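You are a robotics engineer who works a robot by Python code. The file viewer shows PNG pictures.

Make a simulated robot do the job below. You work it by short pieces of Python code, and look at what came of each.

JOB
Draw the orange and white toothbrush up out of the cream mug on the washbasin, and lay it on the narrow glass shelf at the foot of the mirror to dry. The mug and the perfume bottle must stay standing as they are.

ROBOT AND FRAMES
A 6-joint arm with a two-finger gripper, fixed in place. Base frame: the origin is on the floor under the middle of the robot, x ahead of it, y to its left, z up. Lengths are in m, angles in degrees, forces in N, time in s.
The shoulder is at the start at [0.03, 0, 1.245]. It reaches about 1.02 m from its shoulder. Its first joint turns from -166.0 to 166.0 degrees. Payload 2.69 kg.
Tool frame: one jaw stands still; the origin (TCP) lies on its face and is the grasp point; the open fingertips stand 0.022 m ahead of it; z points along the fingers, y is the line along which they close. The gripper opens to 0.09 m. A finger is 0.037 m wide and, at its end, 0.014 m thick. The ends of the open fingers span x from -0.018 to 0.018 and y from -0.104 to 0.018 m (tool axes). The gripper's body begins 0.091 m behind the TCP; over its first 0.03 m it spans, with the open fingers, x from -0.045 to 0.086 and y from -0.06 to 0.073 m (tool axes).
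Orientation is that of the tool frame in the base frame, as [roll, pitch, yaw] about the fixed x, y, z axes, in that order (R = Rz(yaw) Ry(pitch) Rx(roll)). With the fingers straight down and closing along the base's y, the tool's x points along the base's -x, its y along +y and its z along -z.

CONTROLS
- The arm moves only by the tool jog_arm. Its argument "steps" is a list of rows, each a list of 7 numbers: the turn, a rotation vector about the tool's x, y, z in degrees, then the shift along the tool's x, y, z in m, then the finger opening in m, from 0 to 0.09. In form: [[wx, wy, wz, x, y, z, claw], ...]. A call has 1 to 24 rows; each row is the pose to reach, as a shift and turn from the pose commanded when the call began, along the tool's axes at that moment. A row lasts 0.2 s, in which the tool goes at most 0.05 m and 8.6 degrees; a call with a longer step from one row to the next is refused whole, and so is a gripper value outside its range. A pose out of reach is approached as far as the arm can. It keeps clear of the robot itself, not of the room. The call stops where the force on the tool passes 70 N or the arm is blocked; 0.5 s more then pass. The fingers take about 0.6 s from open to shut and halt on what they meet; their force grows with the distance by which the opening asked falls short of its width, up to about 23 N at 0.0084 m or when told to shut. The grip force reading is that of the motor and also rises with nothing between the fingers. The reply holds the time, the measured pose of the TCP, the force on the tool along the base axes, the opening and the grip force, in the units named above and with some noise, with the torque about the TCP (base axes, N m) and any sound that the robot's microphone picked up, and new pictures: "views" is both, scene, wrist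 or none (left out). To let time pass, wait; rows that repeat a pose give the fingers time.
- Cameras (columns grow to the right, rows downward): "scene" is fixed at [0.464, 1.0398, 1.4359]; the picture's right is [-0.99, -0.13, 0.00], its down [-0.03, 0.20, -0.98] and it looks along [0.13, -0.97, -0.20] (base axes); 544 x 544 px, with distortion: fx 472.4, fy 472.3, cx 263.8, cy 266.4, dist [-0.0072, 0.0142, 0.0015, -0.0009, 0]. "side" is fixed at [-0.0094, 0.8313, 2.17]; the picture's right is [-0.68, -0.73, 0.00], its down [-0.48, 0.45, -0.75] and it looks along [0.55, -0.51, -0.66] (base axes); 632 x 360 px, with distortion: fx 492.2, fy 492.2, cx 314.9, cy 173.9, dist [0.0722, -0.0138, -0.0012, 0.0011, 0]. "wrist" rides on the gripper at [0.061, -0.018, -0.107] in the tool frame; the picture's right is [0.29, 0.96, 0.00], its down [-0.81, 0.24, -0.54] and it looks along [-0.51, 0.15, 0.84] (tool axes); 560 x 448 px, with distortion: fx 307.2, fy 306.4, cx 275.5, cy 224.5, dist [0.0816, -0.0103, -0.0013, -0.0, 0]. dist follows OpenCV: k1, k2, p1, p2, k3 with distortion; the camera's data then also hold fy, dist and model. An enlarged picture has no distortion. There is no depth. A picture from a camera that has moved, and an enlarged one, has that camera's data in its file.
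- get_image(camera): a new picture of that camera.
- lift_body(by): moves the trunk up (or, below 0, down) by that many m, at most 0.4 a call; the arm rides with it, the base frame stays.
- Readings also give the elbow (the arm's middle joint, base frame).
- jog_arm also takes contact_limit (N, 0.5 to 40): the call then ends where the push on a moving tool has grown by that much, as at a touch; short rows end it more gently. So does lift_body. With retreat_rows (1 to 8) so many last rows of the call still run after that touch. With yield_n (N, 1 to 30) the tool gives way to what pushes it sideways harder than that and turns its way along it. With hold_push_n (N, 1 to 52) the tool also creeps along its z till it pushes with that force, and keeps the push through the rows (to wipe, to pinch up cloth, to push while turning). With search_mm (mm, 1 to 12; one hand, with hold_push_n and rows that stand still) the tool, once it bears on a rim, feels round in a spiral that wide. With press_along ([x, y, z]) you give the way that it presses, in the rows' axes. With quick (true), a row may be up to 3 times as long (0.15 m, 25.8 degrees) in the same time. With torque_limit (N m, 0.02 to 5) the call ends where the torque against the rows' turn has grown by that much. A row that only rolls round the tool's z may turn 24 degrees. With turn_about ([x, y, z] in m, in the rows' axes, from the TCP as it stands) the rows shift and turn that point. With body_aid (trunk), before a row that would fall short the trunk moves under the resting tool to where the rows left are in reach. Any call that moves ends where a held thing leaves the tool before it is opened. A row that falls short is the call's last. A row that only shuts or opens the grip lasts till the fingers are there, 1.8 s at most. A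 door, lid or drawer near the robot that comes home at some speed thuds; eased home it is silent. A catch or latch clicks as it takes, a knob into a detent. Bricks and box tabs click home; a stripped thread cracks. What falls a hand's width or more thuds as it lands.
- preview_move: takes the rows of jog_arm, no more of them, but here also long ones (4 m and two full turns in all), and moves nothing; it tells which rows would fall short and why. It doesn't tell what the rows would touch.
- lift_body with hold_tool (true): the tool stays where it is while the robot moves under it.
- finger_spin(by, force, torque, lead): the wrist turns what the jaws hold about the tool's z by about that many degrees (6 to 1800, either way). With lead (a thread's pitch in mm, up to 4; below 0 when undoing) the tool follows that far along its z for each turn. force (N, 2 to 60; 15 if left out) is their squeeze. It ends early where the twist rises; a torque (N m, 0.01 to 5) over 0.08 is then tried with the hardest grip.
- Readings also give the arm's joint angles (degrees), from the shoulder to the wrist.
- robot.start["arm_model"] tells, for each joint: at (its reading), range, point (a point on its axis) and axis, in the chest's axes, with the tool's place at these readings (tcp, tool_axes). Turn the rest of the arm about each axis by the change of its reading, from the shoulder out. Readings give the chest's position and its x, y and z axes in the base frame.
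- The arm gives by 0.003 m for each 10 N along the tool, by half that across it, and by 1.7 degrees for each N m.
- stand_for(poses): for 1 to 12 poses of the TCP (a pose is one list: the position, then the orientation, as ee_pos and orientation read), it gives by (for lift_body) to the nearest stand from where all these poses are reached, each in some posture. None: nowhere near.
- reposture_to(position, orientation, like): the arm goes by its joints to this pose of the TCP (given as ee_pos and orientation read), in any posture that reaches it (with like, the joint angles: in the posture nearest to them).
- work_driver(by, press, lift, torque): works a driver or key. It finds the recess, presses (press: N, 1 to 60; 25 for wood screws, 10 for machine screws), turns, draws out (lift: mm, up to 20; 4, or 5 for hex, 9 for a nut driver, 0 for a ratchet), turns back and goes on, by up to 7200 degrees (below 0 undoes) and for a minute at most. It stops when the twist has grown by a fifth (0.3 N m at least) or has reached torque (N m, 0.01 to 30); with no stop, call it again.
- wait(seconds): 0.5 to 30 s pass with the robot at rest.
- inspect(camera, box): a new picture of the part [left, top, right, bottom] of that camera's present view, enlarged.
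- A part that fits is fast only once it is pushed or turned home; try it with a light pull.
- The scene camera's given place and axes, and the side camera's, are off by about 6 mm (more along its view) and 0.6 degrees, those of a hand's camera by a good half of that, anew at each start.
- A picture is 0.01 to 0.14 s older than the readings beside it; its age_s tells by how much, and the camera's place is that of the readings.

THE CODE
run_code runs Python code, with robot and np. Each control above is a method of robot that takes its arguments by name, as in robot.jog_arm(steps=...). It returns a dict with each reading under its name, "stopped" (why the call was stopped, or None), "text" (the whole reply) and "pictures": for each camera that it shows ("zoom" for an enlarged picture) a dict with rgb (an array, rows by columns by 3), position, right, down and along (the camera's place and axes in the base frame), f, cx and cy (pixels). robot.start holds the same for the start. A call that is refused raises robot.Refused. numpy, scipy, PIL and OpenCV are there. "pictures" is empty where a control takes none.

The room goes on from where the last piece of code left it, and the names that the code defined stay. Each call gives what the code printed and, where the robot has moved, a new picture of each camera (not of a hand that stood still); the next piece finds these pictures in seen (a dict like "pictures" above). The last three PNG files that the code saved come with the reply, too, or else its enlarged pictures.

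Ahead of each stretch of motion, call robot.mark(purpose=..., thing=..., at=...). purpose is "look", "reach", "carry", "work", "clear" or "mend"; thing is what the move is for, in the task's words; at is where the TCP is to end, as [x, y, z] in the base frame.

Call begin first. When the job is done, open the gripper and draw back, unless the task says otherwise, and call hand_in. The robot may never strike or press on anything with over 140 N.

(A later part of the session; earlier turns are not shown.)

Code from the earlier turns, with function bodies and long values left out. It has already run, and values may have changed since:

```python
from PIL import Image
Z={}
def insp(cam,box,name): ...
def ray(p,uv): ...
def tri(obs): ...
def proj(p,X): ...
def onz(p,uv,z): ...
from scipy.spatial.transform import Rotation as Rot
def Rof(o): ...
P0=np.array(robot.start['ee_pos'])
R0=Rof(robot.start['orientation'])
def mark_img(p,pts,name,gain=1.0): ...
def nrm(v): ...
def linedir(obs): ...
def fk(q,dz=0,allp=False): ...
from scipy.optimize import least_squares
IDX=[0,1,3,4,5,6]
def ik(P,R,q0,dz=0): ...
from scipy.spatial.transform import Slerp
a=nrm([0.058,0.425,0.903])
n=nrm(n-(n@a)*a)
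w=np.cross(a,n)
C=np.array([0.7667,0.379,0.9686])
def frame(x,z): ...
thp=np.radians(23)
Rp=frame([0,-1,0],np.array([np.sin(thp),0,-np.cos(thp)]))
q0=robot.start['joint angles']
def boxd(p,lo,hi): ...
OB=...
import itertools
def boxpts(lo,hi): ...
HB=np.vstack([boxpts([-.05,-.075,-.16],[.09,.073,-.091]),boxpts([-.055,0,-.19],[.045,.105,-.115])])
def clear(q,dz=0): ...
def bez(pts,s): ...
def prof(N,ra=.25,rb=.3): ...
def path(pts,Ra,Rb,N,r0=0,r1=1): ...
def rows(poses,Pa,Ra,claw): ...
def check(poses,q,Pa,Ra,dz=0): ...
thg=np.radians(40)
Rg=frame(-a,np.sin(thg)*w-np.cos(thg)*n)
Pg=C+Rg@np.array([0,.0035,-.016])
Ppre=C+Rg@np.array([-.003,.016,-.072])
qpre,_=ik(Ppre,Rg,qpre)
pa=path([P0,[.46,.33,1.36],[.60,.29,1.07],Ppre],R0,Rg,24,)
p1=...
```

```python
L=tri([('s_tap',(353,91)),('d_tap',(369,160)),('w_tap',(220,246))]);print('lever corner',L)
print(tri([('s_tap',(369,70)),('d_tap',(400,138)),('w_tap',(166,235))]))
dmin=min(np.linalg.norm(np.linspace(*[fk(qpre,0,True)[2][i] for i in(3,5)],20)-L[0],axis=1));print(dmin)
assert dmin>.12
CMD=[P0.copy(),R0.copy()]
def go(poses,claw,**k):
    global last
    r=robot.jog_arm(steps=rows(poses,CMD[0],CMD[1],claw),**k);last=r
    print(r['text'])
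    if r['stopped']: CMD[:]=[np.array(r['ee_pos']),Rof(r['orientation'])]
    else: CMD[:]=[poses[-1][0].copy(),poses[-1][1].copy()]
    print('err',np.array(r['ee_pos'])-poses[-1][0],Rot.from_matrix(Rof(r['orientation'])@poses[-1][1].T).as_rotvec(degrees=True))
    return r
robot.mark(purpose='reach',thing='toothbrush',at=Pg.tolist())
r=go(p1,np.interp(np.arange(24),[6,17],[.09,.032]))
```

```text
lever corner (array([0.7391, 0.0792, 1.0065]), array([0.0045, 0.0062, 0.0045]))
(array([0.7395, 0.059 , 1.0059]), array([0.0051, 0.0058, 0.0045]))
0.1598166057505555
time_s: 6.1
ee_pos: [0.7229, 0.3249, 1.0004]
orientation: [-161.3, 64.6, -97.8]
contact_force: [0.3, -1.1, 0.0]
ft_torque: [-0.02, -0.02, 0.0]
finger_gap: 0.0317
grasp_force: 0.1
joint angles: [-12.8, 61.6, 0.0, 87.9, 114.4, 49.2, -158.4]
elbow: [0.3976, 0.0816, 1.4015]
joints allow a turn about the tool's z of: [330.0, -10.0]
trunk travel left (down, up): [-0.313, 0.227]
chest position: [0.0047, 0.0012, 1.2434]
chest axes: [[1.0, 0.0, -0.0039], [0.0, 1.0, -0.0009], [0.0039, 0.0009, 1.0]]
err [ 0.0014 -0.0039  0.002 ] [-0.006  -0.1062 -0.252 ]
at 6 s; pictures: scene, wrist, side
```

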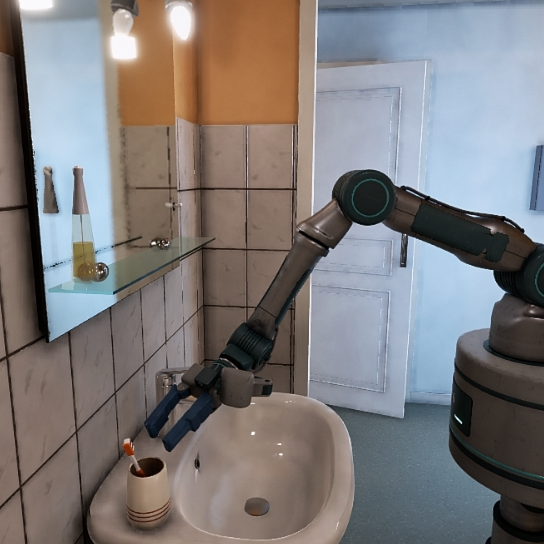

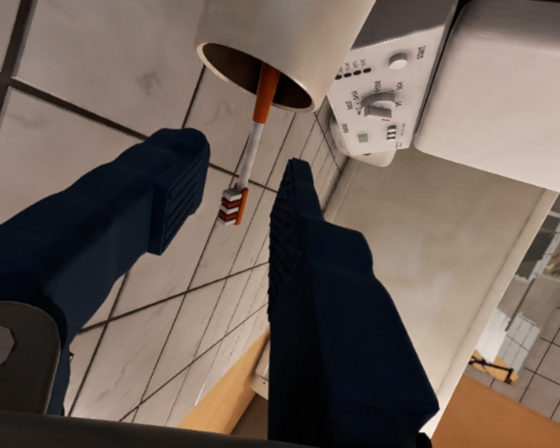

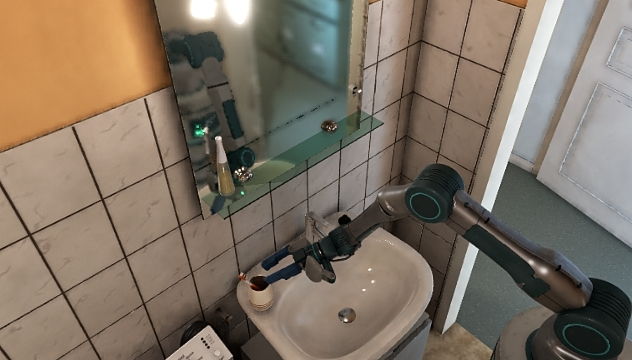

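```python
P1=np.array(r['ee_pos']);R1=Rof(r['orientation']);CMD[:]=[P1.copy(),R1.copy()]
W1=seen['wrist']
insp('wrist',[140,40,340,260],'w1');insp('scene',[110,385,220,495],'s1');insp('side',[230,245,310,295],'d1')
pts=[P1+R1@np.array([x,y,z]) for x in(-.018,.018) for y in (0,-.0317) for z in (.022,)]+[np.array([0.7657,0.37,0.9496]),np.array([0.7676,0.3878,0.9875])]
for k in('w1','s1','d1'): mark_img(k,pts,k,1.8)
```

```text
w1 (445, 560, 3) {'position': array([0.6883, 0.2052, 0.9901]), 'right': array([-0.8779,  0.2742, -0.3924]), 'down': array([-0.4042,  0.0146,  0.9145]), 'along': array([0.2565, 0.9615, 0.098 ]), 'f': 636.1, 'cx': 351.5, 'cy': 371.8, 'age_s': 0.043}
s1 (544, 544, 3) {'position': array([0.464 , 1.0398, 1.4359]), 'right': array([-0.991 , -0.1342,  0.    ]), 'down': array([-0.0266,  0.1962, -0.9802]), 'along': array([ 0.1315, -0.9713, -0.198 ]), 'f': 2336.8, 'cx': 760.0, 'cy': -585.8, 'age_s': 0.049}
d1 (357, 632, 3) {'position': array([-0.0094,  0.8313,  2.17  ]), 'right': array([-0.6843, -0.7292,  0.    ]), 'down': array([-0.481 ,  0.4514, -0.7516]), 'along': array([ 0.5481, -0.5143, -0.6596]), 'f': 3537.7, 'cx': 637.8, 'cy': -510.0, 'age_s': 0.028}
at 6 s; pictures: w1.png, s1.png, d1.png
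```

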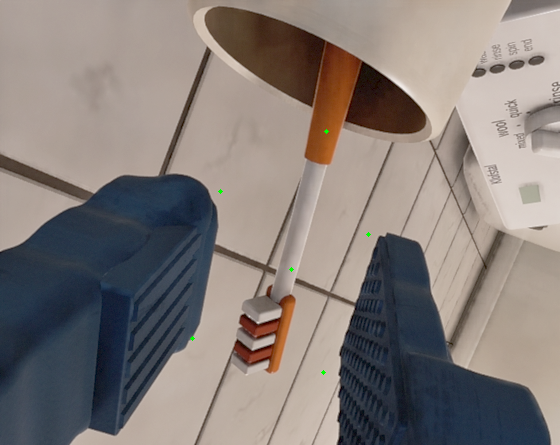

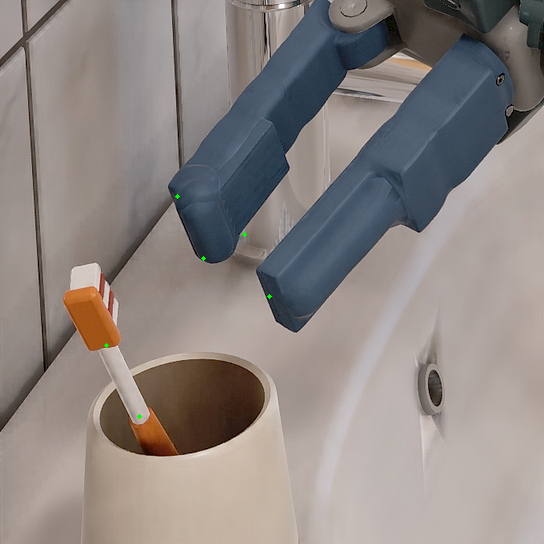

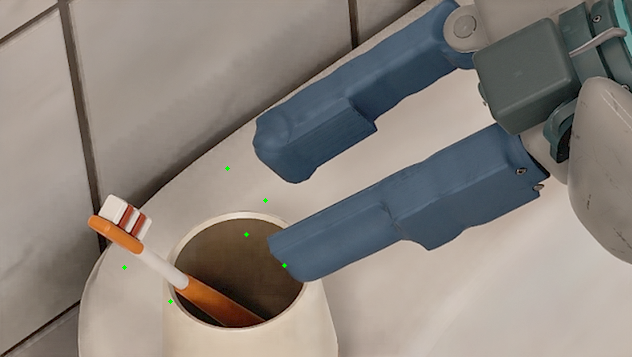

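```python
insp('scene',[138,402,188,456],'s2');insp('side',[256,247,300,287],'d2');insp('wrist',[130,115,320,275],'w2')
for k in('s2','d2','w2'): mark_img(k,[],k,2.2)
```

```text
s2 (544, 544, 3) {'position': array([0.464 , 1.0398, 1.4359]), 'right': array([-0.991 , -0.1342,  0.    ]), 'down': array([-0.0266,  0.1962, -0.9802]), 'along': array([ 0.1315, -0.9713, -0.198 ]), 'f': 4763.8, 'cx': 1287.2, 'cy': -1366.4, 'age_s': 0.049}
d2 (357, 632, 3) {'position': array([-0.0094,  0.8313,  2.17  ]), 'right': array([-0.6843, -0.7292,  0.    ]), 'down': array([-0.481 ,  0.4514, -0.7516]), 'along': array([ 0.5481, -0.5143, -0.6596]), 'f': 4416.6, 'cx': 646.5, 'cy': -654.6, 'age_s': 0.028}
w2 (445, 560, 3) {'position': array([0.6883, 0.2052, 0.9901]), 'right': array([-0.8779,  0.2742, -0.3924]), 'down': array([-0.4042,  0.0146,  0.9145]), 'along': array([0.2565, 0.9615, 0.098 ]), 'f': 861.6, 'cx': 418.1, 'cy': 303.8, 'age_s': 0.043}
at 6 s; pictures: s2.png, d2.png, w2.png
```

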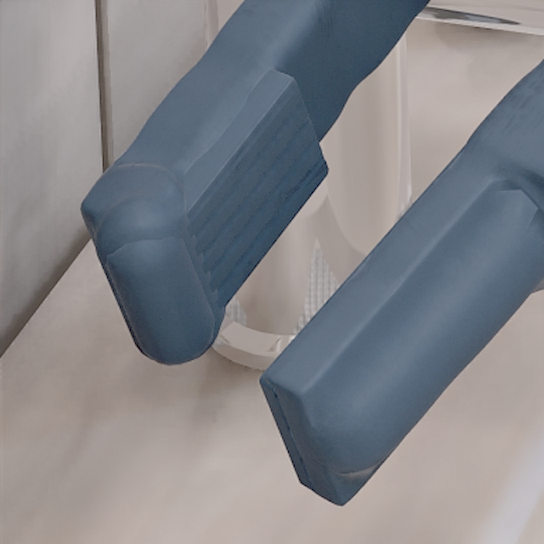

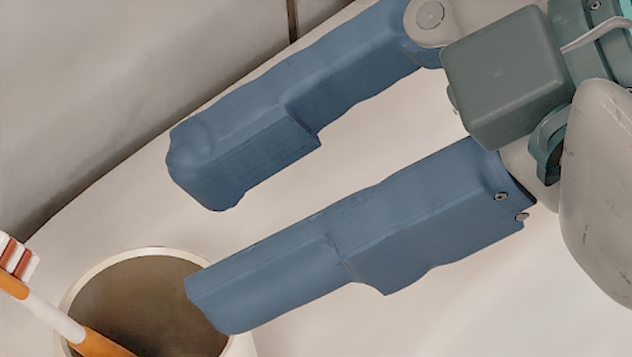

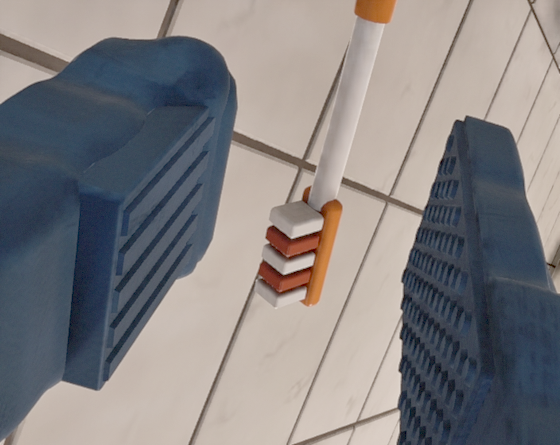

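```python
TP={k:(P0,R0) for k in Z if k.startswith('w_')};TP.update(w1=(P1,R1),w2=(P1,R1))
OBS={
'junc':[('s_brush',(257,402)),('w_head',(210,47)),('d_head',(426,276)),('w1',(318,160))],
'neck':[('s_brush',(196,272)),('w_head',(281,203)),('d_head',(335,207)),('w1',(282,294))],
'tip':[('s_mug',(152,97)),('d_mug',(212,116)),('w_mug',(355,350))],
'rim':[('s_mug',(254,208)),('d_mug',(325,153)),('w_mug',(255,204))],
'FL':[('s_shelf',(226,414)),('d_shelf',(135,339)),('w_shelf',(503,227))],
'FR':[('s_shelf',(503,266)),('d_shelf',(557,87))],
'BL':[('s_shelf',(51,406)),('d_shelf',(76,285))],
'BR':[('s_shelf',(404,264)),('d_shelf',(499,54))],
'ballL':[('s_shelf',(190,359)),('d_shelf',(192,228)),('w_shelf',(361,257))],
'ballR':[('s_shelf',(367,283)),('d_shelf',(421,98))],
'lev1':[('s_tap',(353,91)),('d_tap',(369,160)),('w_tap',(220,246))],
'lev2':[('s_tap',(369,70)),('d_tap',(400,138)),('w_tap',(166,235))],
'fU':[('s2',(261,379)),('d2',(184,281)),('w2',(403,275))],
'fL':[('s2',(301,481)),('w2',(457,121))],
'mRU':[('s2',(294,77)),('d2',(288,115)),('w2',(101,389))],
'mRL':[('s2',(328,172)),('d2',(321,145)),('w2',(118,199))],
'mFL':[('s2',(224,312)),('d2',(245,192)),('w2',(209,107))],
'mFU':[('s2',(188,213)),('w2',(175,280))],
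'f0':[('s_grip',(241,417)),('w_fix',(187,176))],
}
PRI={'fU':(P1,R1,[-.0165,.0005,.022]),'fL':(P1,R1,[.0165,.0005,.022]),'f0':(P0,R0,[-.0165,.0005,.022])}
def cam(name,x):
    p=dict(Z[name]);i={'s':0,'d':1,'w':2}[name[0]];t=x[6*i:6*i+3];rv=x[6*i+3:6*i+6]
    B=np.column_stack([p['right'],p['down'],p['along']]);B2=B@Rot.from_rotvec(rv).as_matrix()
    p['position']=p['position']+B@t;p['right'],p['down'],p['along']=B2.T;return p
def ba():
    keys=list(OBS);x0=np.r_[np.zeros(18),np.concatenate([tri(OBS[k])[0] for k in keys])]
    sg=np.r_[[.005,.005,.009],[.008]*3,[.005,.005,.009],[.008]*3,[.003,.003,.005],[.005]*3]
    def f(x,show=False):
        res=[x[:18]/sg];cs={}
        for j,k in enumerate(keys):
            X=x[18+3*j:21+3*j];ee=[]
            for nm,uv in OBS[k]:
                if nm not in cs: cs[nm]=cam(nm,x)
                p=cs[nm];D=(X-p['position'])@p['along'];e=(proj(p,X)-uv)*D/p['f']
                res.append(e/np.hypot(.0005,1.2*D/p['f']));ee.append(round(1000*float(np.linalg.norm(e)),1))
            if k in PRI:
                P,R,t=PRI[k];res.append((R.T@(X-P)-t)/[.0015,.001,.001])
            if show:print(k,X,'tool',CMD[1].T@(X-CMD[0]),ee)
        return np.concatenate(res)
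    s=least_squares(f,x0,loss='soft_l1',f_scale=2,x_scale=.01);f(s.x,True);print(s.x[:18].reshape(3,6))
    return s.x[:18],{k:s.x[18+3*j:21+3*j] for j,k in enumerate(keys)}
XC,PT=ba()
print(nrm(PT['neck']-PT['junc']),np.linalg.norm(PT['neck']-PT['junc']))
```

```text
junc [0.7662 0.3709 0.96  ] tool [ 0.0144 -0.0142  0.0722] [0.4, 0.3, 0.2, 0.3]
neck [0.768  0.3882 0.9977] tool [-0.027  -0.0139  0.0715] [0.8, 0.2, 0.8, 0.8]
tip [0.7715 0.403  1.0249] tool [-0.0582 -0.0146  0.0739] [0.9, 1.4, 0.8]
rim [0.763  0.3456 0.9479] tool [ 0.0363 -0.0202  0.0553] [0.2, 0.5, 0.5]
FL [0.7687 0.4193 1.2748] tool [-0.2907 -0.0397 -0.0157] [0.1, 0.8, 0.9]
FR [ 0.7656 -0.1772  1.2758] tool [-0.0379 -0.2849 -0.4971] [0.3, 0.4]
BL [0.8686 0.4189 1.2754] tool [-0.2968 -0.1298  0.027 ] [0.0, 0.1]
BR [ 0.8656 -0.1819  1.2738] tool [-0.0399 -0.3765 -0.4568] [2.0, 3.1]
ballL [0.8576 0.2849 1.275 ] tool [-0.2389 -0.1755 -0.0853] [1.1, 0.9, 1.4]
ballR [ 0.8575 -0.0452  1.2761] tool [-0.0996 -0.3127 -0.3513] [0.7, 1.2]
lev1 [0.7385 0.0867 1.0176] tool [ 0.0848 -0.1154 -0.1918] [0.1, 0.3, 0.3]
lev2 [0.7388 0.0667 1.0172] tool [ 0.0936 -0.1239 -0.2076] [0.5, 0.3, 0.4]
fU [0.732  0.3495 1.0042] tool [-0.0144  0.0015  0.0222] [0.2, 0.5, 0.2]
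fL [0.7304 0.3362 0.9772] tool [0.0157 0.0011 0.0218] [0.4, 0.5]
mRU [0.7452 0.2935 1.0277] tool [-0.0126 -0.0369 -0.0266] [0.7, 0.1, 0.5]
mRL [0.744  0.2819 1.0036] tool [ 0.0141 -0.0373 -0.0267] [0.3, 0.4, 0.1]
mFL [0.7543 0.3076 0.9906] tool [ 0.0144 -0.0341  0.0037] [0.3, 0.5, 0.2]
mFU [0.7557 0.319  1.016 ] tool [-0.0135 -0.0341  0.0032] [0.5, 0.5]
f0 [0.2792 0.3218 1.5747] tool [-0.4916  0.3187 -0.4283] [0.0, 0.4]
[[ 0.0004 -0.0051 -0.0024  0.0068 -0.0046 -0.0038]
 [-0.0008  0.0014  0.0042 -0.0003 -0.0048 -0.0011]
 [-0.002   0.0015 -0.0012 -0.0046  0.0025  0.0023]]
[0.0435 0.416  0.9083] 0.04144504682577645
at 6 s; pictures: none, as the robot has not moved
```

```python
def toolray(nm,uv,P,R):
    o,d=ray(cam(nm,XC),uv);return R.T@(o-P),R.T@d
def onx(nm,uv,x,P=P1,R=R1):
    o,d=toolray(nm,uv,P,R);return o+d*(x-o[0])/d[0],nrm(d[1:])
for nm,uvs,xs in [('w2',[(237,90),(226,160),(213,240)],(.012,0,-.012)),('d2',[(168,170),(186,190),(203,205)],(-.012,0,.012)),('s2',[(92,235),(112,285),(133,338)],(-.012,0,.012))]:
    for uv,x in zip(uvs,xs): print(nm,uv,*onx(nm,uv,x))
print('lower outline s2');
for uv in [(224,315),(219,335),(208,352),(190,362),(165,364),(145,355)]: print(uv,onx('s2',uv,.015)[0])
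print('near outline w2')
for uv in [(209,107),(228,95),(230,70),(215,48),(190,37),(160,38)]: print(uv,onx('w2',uv,.016)[0])
print('fixed outline')
for uv in [(301,481),(342,504),(375,470),(450,385),(530,295)]: print(uv,onx('s2',uv,.016)[0],onx('s2',uv,.006)[0])
for uv in [(457,121),(510,130),(522,170),(530,225),(550,290)]: print(uv,onx('w2',uv,.016)[0])
# bristle direction in tool frame
cw=cam('w2',XC)
print(linedir([(cam('w_head',XC),(355,305),(356,338)),(cam('d_head',XC),(275,94),(300,105)),(cam('s_brush',XC),(130,129),(177,120)),(cw,(270,224),(293,238))]))
print(linedir([(cam('w_head',XC),(324,333),(277,349)),(cam('d_head',XC),(251,135),(274,95)),(cw,(322,229),(293,238))]))
```

```text
w2 (237, 90) [ 0.012  -0.0323  0.0186] [-0.104   0.9946]
w2 (226, 160) [ 0.     -0.032   0.0191] [-0.1011  0.9949]
w2 (213, 240) [-0.012  -0.0311  0.0141] [-0.0979  0.9952]
d2 (168, 170) [-0.012  -0.0392  0.018 ] [-0.8802  0.4745]
d2 (186, 190) [-0.     -0.0367  0.018 ] [-0.8796  0.4758]
d2 (203, 205) [ 0.012  -0.0358  0.0177] [-0.8795  0.4759]
s2 (92, 235) [-0.012  -0.0467  0.0144] [-0.8865 -0.4627]
s2 (112, 285) [ 0.     -0.0452  0.0154] [-0.8867 -0.4624]
s2 (133, 338) [ 0.012  -0.043   0.0168] [-0.8868 -0.4621]
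lower outline s2
(224, 315) [ 0.015  -0.0339  0.0042]
(219, 335) [ 0.015  -0.0318  0.0077]
(208, 352) [ 0.015  -0.0312  0.0112]
(190, 362) [ 0.015  -0.0326  0.0142]
(165, 364) [ 0.015  -0.0363  0.0167]
(145, 355) [ 0.015  -0.0408  0.0171]
near outline w2
(209, 107) [ 0.016  -0.0334 -0.0004]
(228, 95) [ 0.016  -0.032   0.0055]
(230, 70) [ 0.016  -0.0335  0.0151]
(215, 48) [ 0.016  -0.0371  0.0225]
(190, 37) [ 0.016  -0.0413  0.0242]
(160, 38) [ 0.016  -0.0448  0.02  ]
fixed outline
(301, 481) [0.016  0.0005 0.0216] [0.006  0.0072 0.0253]
(342, 504) [0.016  0.0099 0.0214] [0.006  0.0164 0.0251]
(375, 470) [0.016  0.0105 0.0137] [0.006  0.017  0.0176]
(450, 385) [ 0.016   0.011  -0.0052] [ 0.006   0.0175 -0.0011]
(530, 295) [ 0.016   0.0116 -0.0259] [ 0.006   0.0181 -0.0215]
(457, 121) [0.016  0.0015 0.0212]
(510, 130) [0.016  0.0107 0.0241]
(522, 170) [0.016  0.011  0.0084]
(530, 225) [ 0.016   0.0101 -0.0096]
(550, 290) [ 0.016   0.0106 -0.0254]
(array([ 0.9561,  0.2769, -0.0964]), array([1.7633, 0.9428, 0.0454]))
(array([ 0.2609, -0.8582,  0.442 ]), array([1.4   , 1.0193, 0.0327]))
at 6 s; pictures: none, as the robot has not moved
```

```python
C=(PT['junc']+PT['neck'])/2
Rg=R1.copy();Pg=C+Rg@np.array([0,.0042,-.008])
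dl=Rg.T@(Pg-P1);print(dl)
p2=path([P1,P1+Rg@np.array([dl[0],0,.02]),P1+Rg@np.array([dl[0],-.001,.058]),Pg],Rg,Rg,9,)
robot.mark(purpose='reach',thing='toothbrush',at=Pg.tolist())
r=go(p2,np.interp(np.arange(9),[4,8],[.032,.018]))
P2=np.array(r['ee_pos']);R2=Rof(r['orientation'])
insp('wrist',[170,80,370,340],'w3');insp('scene',[110,415,185,490],'s3');insp('side',[232,256,282,296],'d3')
for k in('w3','s3','d3'): mark_img(cam(k,XC),[PT['junc'],PT['neck'],PT['tip']],k,1.8)
```

```text
[-0.0063 -0.0098  0.0639]
time_s: 8.2
ee_pos: [0.7595, 0.3748, 0.9819]
orientation: [-161.0, 64.5, -97.1]
contact_force: [0.3, -0.2, 0.0]
ft_torque: [0.02, -0.01, 0.04]
finger_gap: 0.0178
grasp_force: 0.0
joint angles: [-16.2, 68.5, 0.0, 74.4, 112.1, 44.9, -151.4]
elbow: [0.4042, 0.1069, 1.357]
joints allow a turn about the tool's z of: [320.0, -20.0]
trunk travel left (down, up): [-0.313, 0.227]
chest position: [0.0049, 0.0016, 1.2434]
chest axes: [[1.0, 0.0, -0.0041], [0.0, 1.0, -0.0012], [0.0041, 0.0012, 1.0]]
err [-0.0003 -0.0001  0.0004] [-0.1159 -0.1149  0.4291]
w3 (445, 560, 3) {'position': array([0.7273, 0.2548, 0.9704]), 'right': array([-0.8791,  0.2681, -0.3942]), 'down': array([-0.4056,  0.0141,  0.9139]), 'along': array([0.2506, 0.9633, 0.0964]), 'f': 532.6, 'cx': 289.2, 'cy': 246.5, 'age_s': 0.053}
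s3 (544, 544, 3) {'position': array([0.464 , 1.0398, 1.4359]), 'right': array([-0.991 , -0.1342,  0.    ]), 'down': array([-0.0266,  0.1962, -0.9802]), 'along': array([ 0.1315, -0.9713, -0.198 ]), 'f': 3428.5, 'cx': 1114.5, 'cy': -1076.9, 'age_s': 0.025}
d3 (357, 632, 3) {'position': array([-0.0094,  0.8313,  2.17  ]), 'right': array([-0.6843, -0.7292,  0.    ]), 'down': array([-0.481 ,  0.4514, -0.7516]), 'along': array([ 0.5481, -0.5143, -0.6596]), 'f': 4416.6, 'cx': 833.9, 'cy': -734.5, 'age_s': 0.038}
at 8 s; pictures: scene, wrist, side, w3.png, s3.png, d3.png
```

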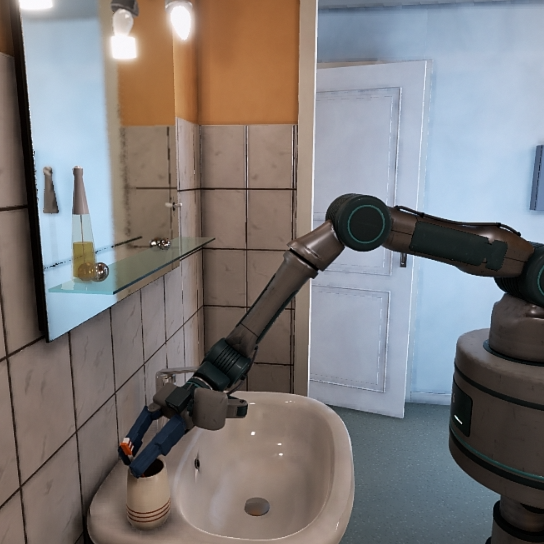

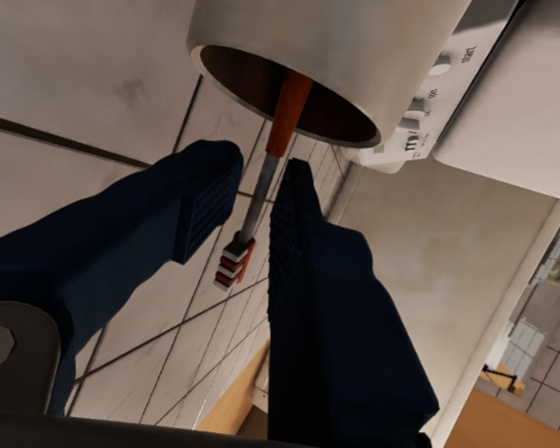

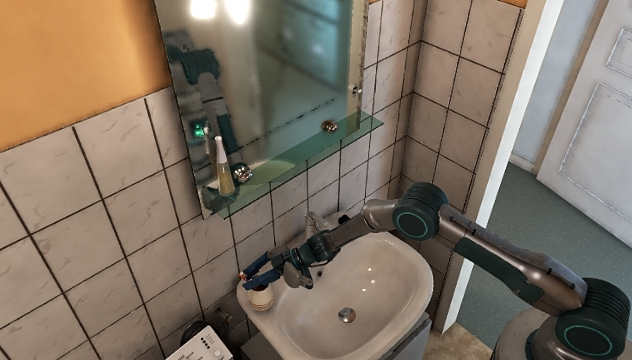

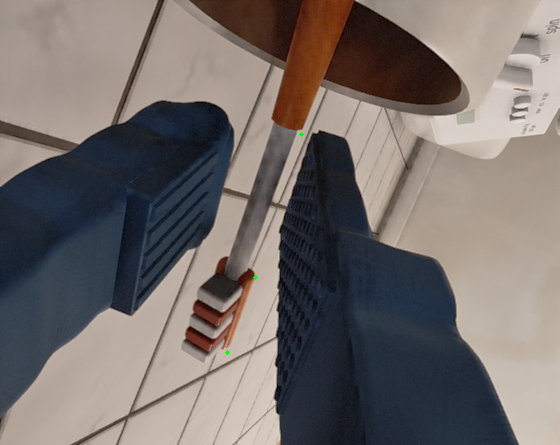

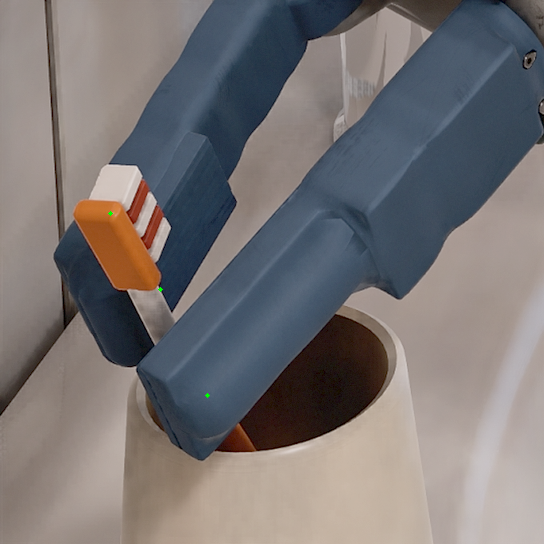

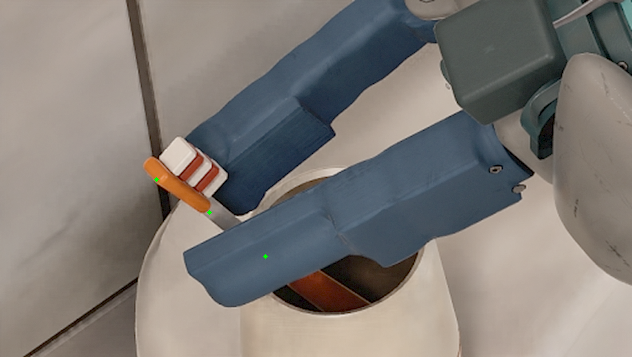

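```python
def tri2(obs): return tri([(cam(k,XC),uv) for k,uv in obs])
N2,e=tri2([('w3',(236,274)),('s3',(142,283)),('d3',(208,206))]);print(N2,e,R2.T@(N2-P2))
T2,e=tri2([('s3',(95,207)),('d3',(152,165))]);print(T2,e,R2.T@(T2-P2))
ax,s=linedir([(cam('w3',XC),(236,274),(285,127)),(cam('s3',XC),(144,292),(163,332)),(cam('d3',XC),(208,206),(340,301))]);print(R2.T@ax,s)
print('fixed corner',R2.T@(tri2([('s3',(137,367)),('d3',(184,252)),('w3',(279,226))])[0]-P2))
print('moving RU',R2.T@(tri2([('s3',(207,138)),('d3',(304,108)),('w3',(131,315))])[0]-P2))
print('moving RL',R2.T@(tri2([('s3',(236,204)),('d3',(335,135)),('w3',(152,200))])[0]-P2))
b,s=linedir([(cam('s3',XC),(127,208),(141,177)),(cam('d3',XC),(161,158),(176,139)),(cam('d3',XC),(179,175),(195,154))]);print('bristle',R2.T@b,s)
```

```text
[0.772  0.3866 0.9979] [0.0013 0.0008 0.0017] [-0.0202 -0.0087  0.0084]
[0.7764 0.4008 1.0249] [0.0005 0.0005] [-0.0508 -0.0106  0.0107]
[ 0.9999  0.0121 -0.0059] [1.2477 1.2012 0.0185]
fixed corner [-0.012  -0.0005  0.0224]
moving RU [-0.01   -0.03   -0.0287]
moving RL [ 0.0154 -0.03   -0.0282]
bristle [-0.6087  0.0416 -0.7923] [1.727  0.1318 0.0105]
at 8 s; pictures: none, as the robot has not moved
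```

```python
Pc=CMD[0]+CMD[1]@np.array([0,-.002,0])
robot.mark(purpose='reach',thing='toothbrush',at=Pc.tolist())
r=go([(Pc,CMD[1])]*2,[.012,0])
P3=np.array(r['ee_pos']);R3=Rof(r['orientation'])
insp('wrist',[170,80,370,340],'w4');insp('scene',[110,415,185,490],'s4');insp('side',[232,256,282,296],'d4')
for k in('w4','s4','d4'): mark_img(cam(k,XC),[],k,1.8)
```

```text
time_s: 8.9
ee_pos: [0.7611, 0.3733, 0.9823]
orientation: [-161.1, 64.5, -97.5]
contact_force: [-0.9, -0.5, 3.3]
ft_torque: [-0.08, -0.02, 0.02]
finger_gap: 0.0101
grasp_force: 22.7
joint angles: [-16.2, 68.5, 0.0, 74.2, 112.1, 44.6, -151.1]
elbow: [0.4042, 0.1069, 1.357]
joints allow a turn about the tool's z of: [320.0, -20.0]
trunk travel left (down, up): [-0.313, 0.227]
chest position: [0.0044, 0.0013, 1.2434]
chest axes: [[1.0, 0.0, -0.0037], [0.0, 1.0, -0.001], [0.0037, 0.001, 1.0]]
err [-0.0005 -0.0007  0.0005] [-0.1106 -0.0719  0.1194]
w4 (445, 560, 3) {'position': array([0.7282, 0.2535, 0.9745]), 'right': array([-0.8773,  0.2731, -0.3947]), 'down': array([-0.4057,  0.0175,  0.9139]), 'along': array([0.2564, 0.9619, 0.0954]), 'f': 532.6, 'cx': 289.2, 'cy': 246.5, 'age_s': 0.054}
s4 (544, 544, 3) {'position': array([0.464 , 1.0398, 1.4359]), 'right': array([-0.991 , -0.1342,  0.    ]), 'down': array([-0.0266,  0.1962, -0.9802]), 'along': array([ 0.1315, -0.9713, -0.198 ]), 'f': 3428.5, 'cx': 1114.5, 'cy': -1076.9, 'age_s': 0.026}
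d4 (357, 632, 3) {'position': array([-0.0094,  0.8313,  2.17  ]), 'right': array([-0.6843, -0.7292,  0.    ]), 'down': array([-0.481 ,  0.4514, -0.7516]), 'along': array([ 0.5481, -0.5143, -0.6596]), 'f': 4416.6, 'cx': 833.9, 'cy': -734.5, 'age_s': 0.039}
at 9 s; pictures: scene, wrist, side, w4.png, s4.png, d4.png
```

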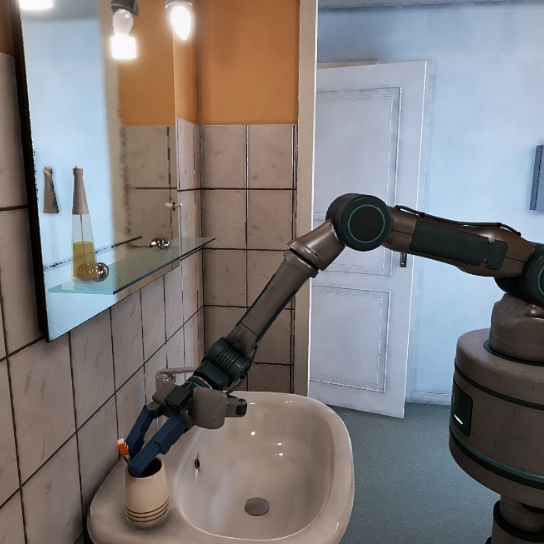

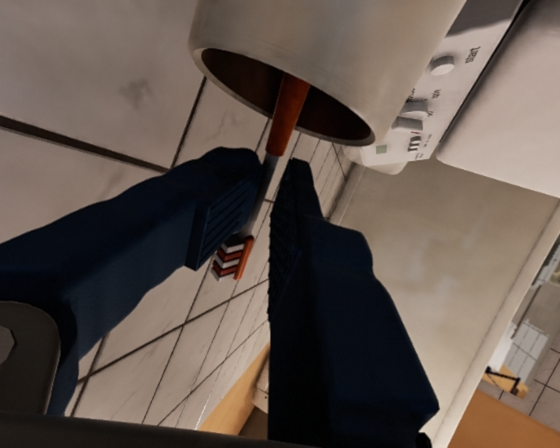

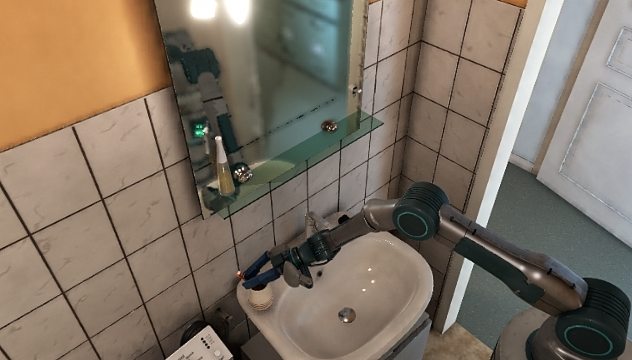

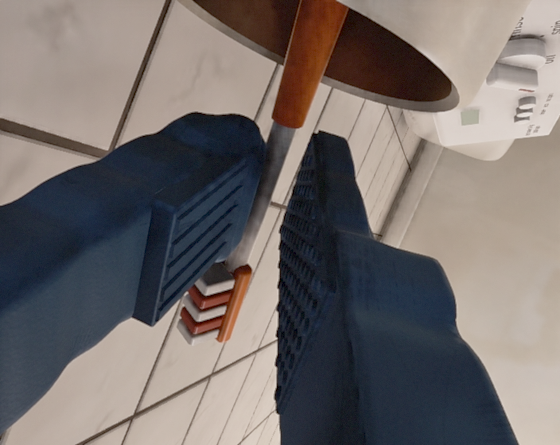

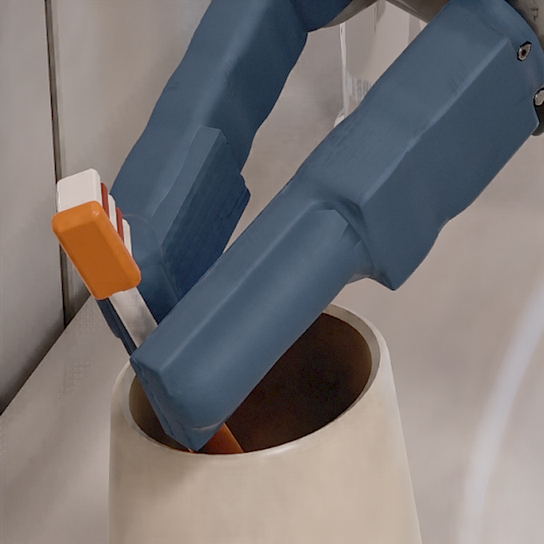

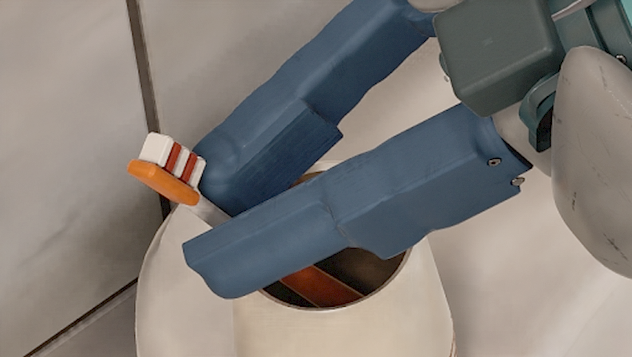

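```python
N3,e=tri2([('w4',(235,266)),('s4',(120,288)),('d4',(195,200))]);print(N3,e,R3.T@(N3-P3))
T3,e=tri2([('s4',(77,213)),('d4',(140,166))]);print(T3,e,R3.T@(T3-P3))
ax,s=linedir([(cam('w4',XC),(235,266),(284,126)),(cam('s4',XC),(122,294),(146,338)),(cam('d4',XC),(197,203),(337,299))]);print(R3.T@ax,s)
insp('scene',[95,425,205,535],'s5')
Image.fromarray(np.hstack([Z['s_mug']['rgb'],Z['s5']['rgb'],(Z['s_mug']['rgb']//2+Z['s5']['rgb']//2)])).save('s5.png')
insp('wrist',[225,135,315,225],'w5');mark_img('w5',[],'w5',2.4)
```

```text
[0.7758 0.3893 0.9996] [0.0025 0.0016 0.0018] [-0.0233 -0.009   0.0122]
[0.7789 0.4038 1.0249] [0.0003 0.0003] [-0.0525 -0.0094  0.0149]
[ 0.9992  0.0246 -0.0304] [1.253  1.1957 0.0179]
s5 (544, 544, 3) {'position': array([0.464 , 1.0398, 1.4359]), 'right': array([-0.991 , -0.1342,  0.    ]), 'down': array([-0.0266,  0.1962, -0.9802]), 'along': array([ 0.1315, -0.9713, -0.198 ]), 'f': 2336.8, 'cx': 833.8, 'cy': -782.9, 'age_s': 0.026}
w5 (445, 560, 3) {'position': array([0.7282, 0.2535, 0.9745]), 'right': array([-0.8773,  0.2731, -0.3947]), 'down': array([-0.4057,  0.0175,  0.9139]), 'along': array([0.2564, 0.9619, 0.0954]), 'f': 1527.9, 'cx': 307.1, 'cy': 442.6, 'age_s': 0.054}
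at 9 s; pictures: s5.png, w5.png
```

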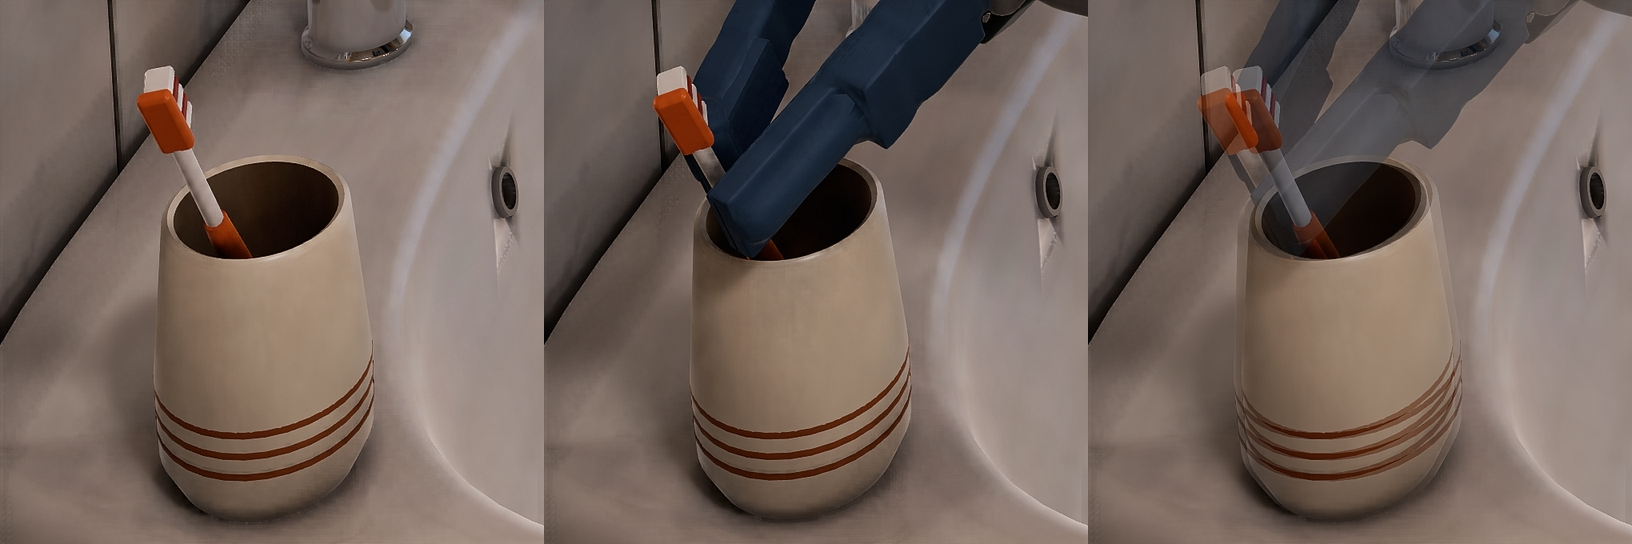

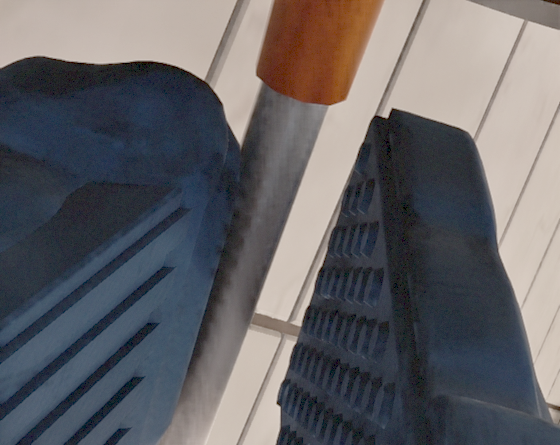

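```python
OB['shelf']=([.762,-.19,1.266],[.9,.425,1.277]);OB['tap']=([.735,.05,.83],[.86,.105,1.02]);OB['wall']=([.866,-1,0],[1,1,3]);OB['mug']=([.728,.308,.83],[.805,.385,.949])
Pa,Ra=CMD[0].copy(),CMD[1].copy()
Pl=Pa+np.array([-.002,.030,.130])
p3=path([Pa,Pa+[-.003,.010,.04],Pa+[.002,.024,.09],Pl],Ra,Ra,11)
check(p3,np.array(r['joint angles']),Pa,Ra)
robot.mark(purpose='carry',thing='toothbrush',at=Pl.tolist())
r=go(p3,0)
P4=np.array(r['ee_pos']);R4=Rof(r['orientation'])
insp('scene',[70,350,230,535],'s6');insp('side',[205,230,300,318],'d6');insp('wrist',[150,0,400,320],'w6')
for k in('w6','s6','d6'): mark_img(cam(k,XC),[],k,1.5)
```

```text
[0.7613 0.3751 0.9859] [ -16.   69.   73.  112.   44. -150.] e0.000 d0.004 r0.0 [0.121, 0.047, 0.074, 0.087, 0.046, 0.185]
[0.7608 0.3779 0.997 ] [ -17.   68.   74.  111.   44. -149.] e0.000 d0.011 r0.0 [0.114, 0.054, 0.074, 0.098, 0.046, 0.174]
[0.7606 0.3816 1.0114] [ -17.   66.   75.  111.   44. -148.] e0.000 d0.015 r0.0 [0.105, 0.065, 0.075, 0.112, 0.046, 0.16]
[0.7607 0.3853 1.0261] [ -17.   65.   75.  110.   43. -147.] e0.000 d0.015 r0.0 [0.095, 0.076, 0.074, 0.127, 0.051, 0.145]
[0.7609 0.389  1.0407] [ -18.   63.   75.  109.   42. -146.] e0.000 d0.015 r0.0 [0.086, 0.087, 0.074, 0.141, 0.059, 0.131]
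[0.7611 0.3926 1.0554] [ -18.   62.   76.  109.   42. -144.] e0.000 d0.015 r0.0 [0.074, 0.094, 0.074, 0.156, 0.069, 0.116]
[0.7613 0.396  1.0701] [ -18.   61.   76.  108.   41. -143.] e0.000 d0.015 r0.0 [0.064, 0.103, 0.074, 0.171, 0.082, 0.102]
[0.7611 0.3992 1.0848] [ -18.   59.   76.  107.   41. -141.] e0.000 d0.015 r0.0 [0.054, 0.113, 0.074, 0.185, 0.095, 0.088]
[0.7606 0.4018 1.0986] [ -19.   58.   76.  106.   40. -140.] e0.000 d0.014 r0.0 [0.046, 0.123, 0.075, 0.199, 0.108, 0.075]
[0.7599 0.4035 1.1083] [ -19.   57.   76.  105.   40. -139.] e0.000 d0.010 r0.0 [0.037, 0.13, 0.075, 0.209, 0.117, 0.067]
[0.7596 0.404  1.1118] [ -19.   57.   77.  105.   40. -138.] e0.000 d0.004 r0.0 [0.034, 0.132, 0.076, 0.212, 0.12, 0.064]
time_s: 11.6
ee_pos: [0.7588, 0.4031, 1.1119]
orientation: [-161.2, 64.4, -97.7]
contact_force: [0.4, 0.6, -0.1]
ft_torque: [0.0, 0.01, -0.03]
finger_gap: 0.0095
grasp_force: 22.6
joint angles: [-18.8, 55.7, 0.0, 77.7, 104.8, 39.9, -138.6]
elbow: [0.3696, 0.1151, 1.4463]
joints allow a turn about the tool's z of: [310.0, -30.0]
trunk travel left (down, up): [-0.313, 0.227]
chest position: [0.0047, 0.0017, 1.2434]
chest axes: [[1.0, 0.0, -0.004], [0.0, 1.0, -0.0013], [0.004, 0.0013, 1.0]]
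err [-0.0008 -0.0009  0.0001] [-0.204  -0.0157  0.0097]
s6 (544, 544, 3) {'position': array([0.464 , 1.0398, 1.4359]), 'right': array([-0.991 , -0.1342,  0.    ]), 'down': array([-0.0266,  0.1962, -0.9802]), 'along': array([ 0.1315, -0.9713, -0.198 ]), 'f': 1391.5, 'cx': 606.6, 'cy': -245.9, 'age_s': 0.046}
d6 (357, 632, 3) {'position': array([-0.0094,  0.8313,  2.17  ]), 'right': array([-0.6843, -0.7292,  0.    ]), 'down': array([-0.481 ,  0.4514, -0.7516]), 'along': array([ 0.5481, -0.5143, -0.6596]), 'f': 2011.0, 'cx': 570.1, 'cy': -228.5, 'age_s': 0.026}
w6 (445, 560, 3) {'position': array([0.7264, 0.2842, 1.1028]), 'right': array([-0.8777,  0.2729, -0.3939]), 'down': array([-0.4051,  0.0166,  0.9141]), 'along': array([0.2561, 0.9619, 0.0961]), 'f': 439.4, 'cx': 280.6, 'cy': 309.3, 'age_s': 0.041}
at 12 s; pictures: scene, wrist, side, w6.png, s6.png, d6.png
```

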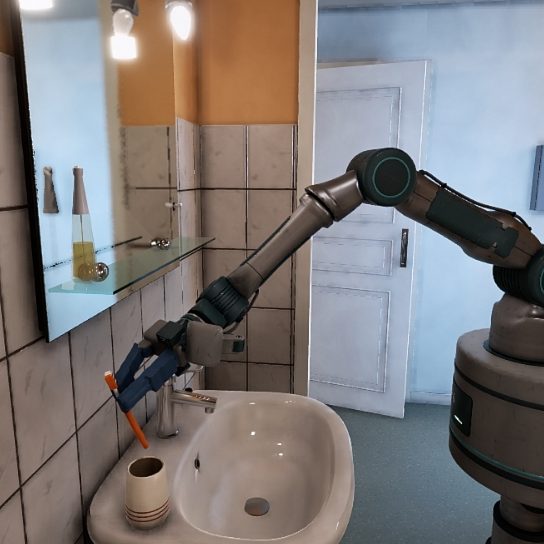

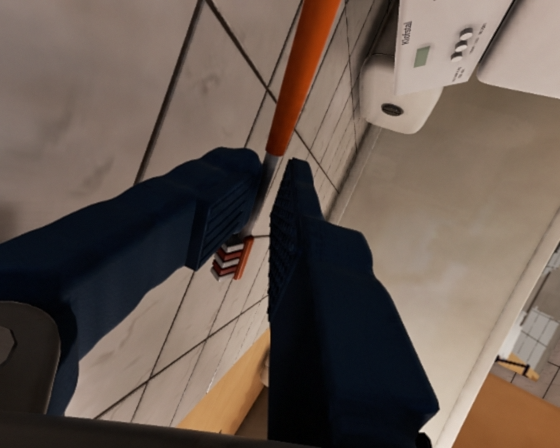

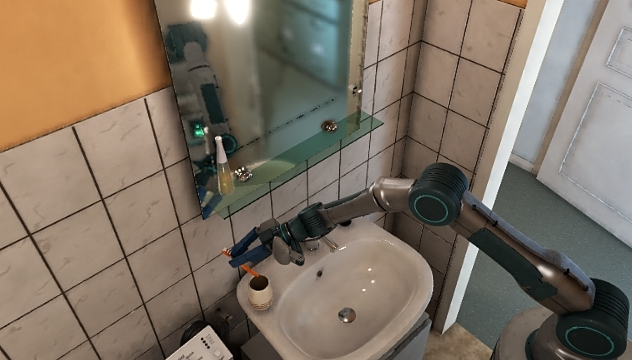

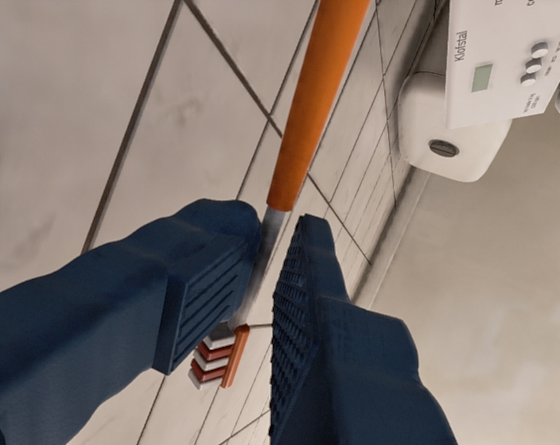

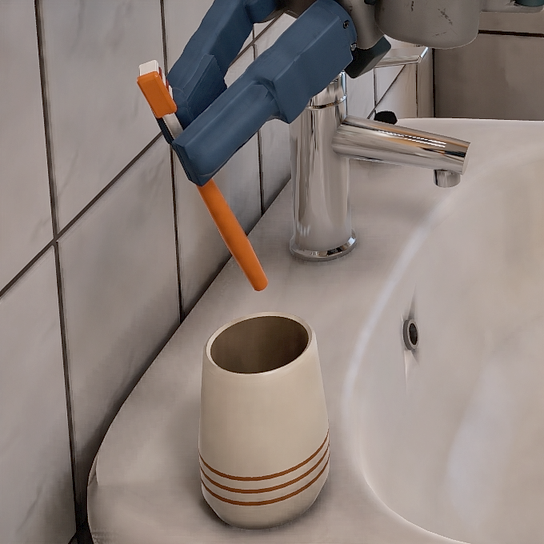

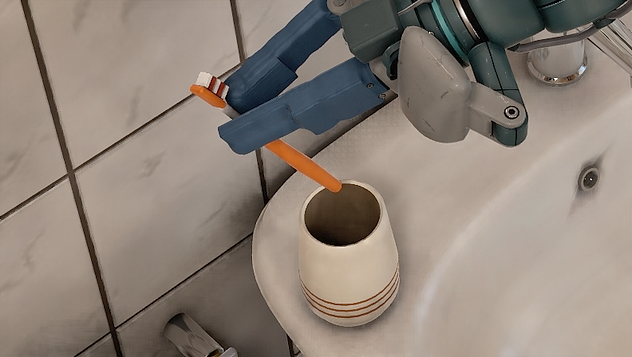

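```python
tail=R4.T@(tri2([('s6',(261,287)),('d6',(339,187))])[0]-P4);tip=R4.T@(tri2([('s6',(149,77)),('d6',(196,89))])[0]-P4)
print(tail,tip,np.linalg.norm(tail-tip))
b,s=linedir([(cam('w6',XC),(222,378),(200,389)),(cam('d4',XC),(139,157),(149,133)),(cam('d4',XC),(163,165),(173,141))]);print('bristle',R4.T@b)
thp=np.radians(28);Rp=frame([0,-1,0],np.array([np.sin(thp),0,-np.cos(thp)]))
neckT=np.array([0,-.008,.013])
Ph=np.array([.812,.165,1.275+.055])-Rp@neckT
Pa,Ra=CMD[0].copy(),CMD[1].copy()
p4=path([Pa,[.62,.38,1.12],[.58,.24,1.36],[.70,.17,1.43],Ph],Ra,Rp,24,r0=.05,r1=.95)
print(list(OB));check(p4,np.array(r['joint angles']),Pa,Ra)
BP=np.vstack([np.linspace(tail,tip,12),boxpts([-.02,-.05,-.09],[.02,.025,.022])])
print([round(float(boxd(P+BP@R.T,*OB['shelf']).min()),3) for P,R in p4])
print([round(float(boxd(P+BP@R.T,*OB['mug']).min()),3) for P,R in p4[:8]])
print(robot.preview_move(steps=rows(p4,Pa,Ra,0))['text'])
```

```text
[ 0.1375 -0.0073  0.0076] [-0.0522 -0.0078  0.0166] 0.1898575003729566
bristle [0.1158 0.7095 0.6951]
['shelf', 'tap', 'wall', 'basin', 'mug', 'perf']
[0.7562 0.4034 1.1121] [ -19.   56.   77.  105.   40. -139.] e0.000 d0.004 r0.0 [0.034, 0.132, 0.079, 0.213, 0.122, 0.065]
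[0.7462 0.4012 1.1134] [ -19.   55.   80.  107.   40. -141.] e0.000 d0.010 r0.0 [0.035, 0.131, 0.089, 0.214, 0.127, 0.07]
[0.731  0.3968 1.1175] [ -19.   53.   84.  108.   40. -143.] e0.000 d0.016 r0.6 [0.04, 0.133, 0.104, 0.219, 0.135, 0.078]
[0.7128 0.3895 1.1258] [ -20.   49.   89.  108.   38. -144.] e0.000 d0.021 r3.0 [0.043, 0.145, 0.123, 0.231, 0.154, 0.087]
[0.6943 0.3793 1.1389] [ -20.   45.   93.  105.   35. -144.] e0.000 d0.025 r3.5 [0.045, 0.161, 0.141, 0.249, 0.182, 0.1]
[0.6779 0.3669 1.1558] [ -20.   40.   96.  101.   32. -142.] e0.000 d0.027 r3.7 [0.054, 0.177, 0.158, 0.271, 0.213, 0.115]
[0.6648 0.3533 1.175 ] [ -20.   36.   99.   94.   30. -137.] e0.000 d0.027 r3.8 [0.068, 0.194, 0.171, 0.296, 0.247, 0.13]
[0.6547 0.339  1.1954] [ -20.   32.  100.   85.   27. -130.] e0.000 d0.027 r3.8 [0.08, 0.215, 0.182, 0.322, 0.28, 0.142]
[0.6474 0.3242 1.2166] [ -20.   29.  101.   73.   26. -120.] e0.000 d0.027 r3.8 [0.089, 0.24, 0.19, 0.349, 0.313, 0.151]
[0.6428 0.3089 1.2383] [ -19.   26.  100.   60.   26. -109.] e0.000 d0.027 r3.8 [0.095, 0.266, 0.194, 0.377, 0.344, 0.158]
[0.6409 0.2933 1.2601] [-19.  23.  99.  47.  27. -98.] e0.000 d0.027 r3.8 [0.1, 0.294, 0.197, 0.405, 0.375, 0.163]
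[0.6418 0.2774 1.2818] [-18.  21.  97.  36.  30. -89.] e0.000 d0.027 r3.8 [0.11, 0.318, 0.196, 0.433, 0.404, 0.166]
[0.6455 0.2612 1.3029] [-18.  20.  95.  27.  34. -83.] e0.000 d0.027 r3.8 [0.125, 0.343, 0.193, 0.46, 0.43, 0.167]
[0.6524 0.2449 1.3231] [-17.  20.  91.  20.  38. -78.] e0.000 d0.027 r3.8 [0.142, 0.363, 0.187, 0.486, 0.454, 0.165]
[0.663  0.2285 1.3416] [-17.  20.  87.  14.  42. -76.] e0.000 d0.027 r3.8 [0.16, 0.382, 0.177, 0.511, 0.476, 0.162]
[0.6778 0.2125 1.3573] [-16.  22.  82.   9.  46. -74.] e0.000 d0.027 r3.8 [0.175, 0.394, 0.162, 0.533, 0.492, 0.158]
[0.697  0.1974 1.3684] [-15.  24.  76.   5.  51. -73.] e0.000 d0.027 r3.8 [0.183, 0.402, 0.144, 0.55, 0.5, 0.153]
[0.7198 0.1846 1.373 ] [-15.  27.  70.   1.  54. -73.] e0.000 d0.026 r3.7 [0.184, 0.404, 0.121, 0.56, 0.499, 0.144]
[0.7429 0.1754 1.3704] [-14.  31.  63.  -2.  57. -73.] e0.000 d0.025 r3.5 [0.175, 0.401, 0.099, 0.563, 0.489, 0.134]
[0.7631 0.1699 1.3629] [-15.  35.  58.  -5.  59. -73.] e0.000 d0.022 r3.1 [0.164, 0.393, 0.079, 0.56, 0.477, 0.124]
[0.779  0.167  1.3536] [-15.  38.  54.  -8.  61. -73.] e0.000 d0.019 r2.6 [0.152, 0.385, 0.064, 0.555, 0.463, 0.116]
[0.7901 0.1656 1.3453] [-14.  40.  52.  -8.  61. -73.] e0.000 d0.014 r0.0 [0.139, 0.375, 0.052, 0.546, 0.454, 0.115]
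[0.7967 0.1651 1.3397] [-14.  42.  50.  -8.  61. -74.] e0.000 d0.009 r0.0 [0.131, 0.369, 0.046, 0.541, 0.448, 0.115]
[0.7988 0.165  1.3377] [-14.  42.  50.  -8.  61. -74.] e0.000 d0.003 r0.0 [0.128, 0.366, 0.044, 0.539, 0.446, 0.115]
[0.092, 0.091, 0.089, 0.085, 0.082, 0.082, 0.079, 0.076, 0.069, 0.066, 0.066, 0.066, 0.065, 0.068, 0.075, 0.083, 0.08, 0.078, 0.068, 0.055, 0.045, 0.037, 0.032, 0.03]
[0.037, 0.038, 0.043, 0.056, 0.078, 0.106, 0.138, 0.171]
every row is in reach
at 12 s; pictures: scene, wrist, side
```

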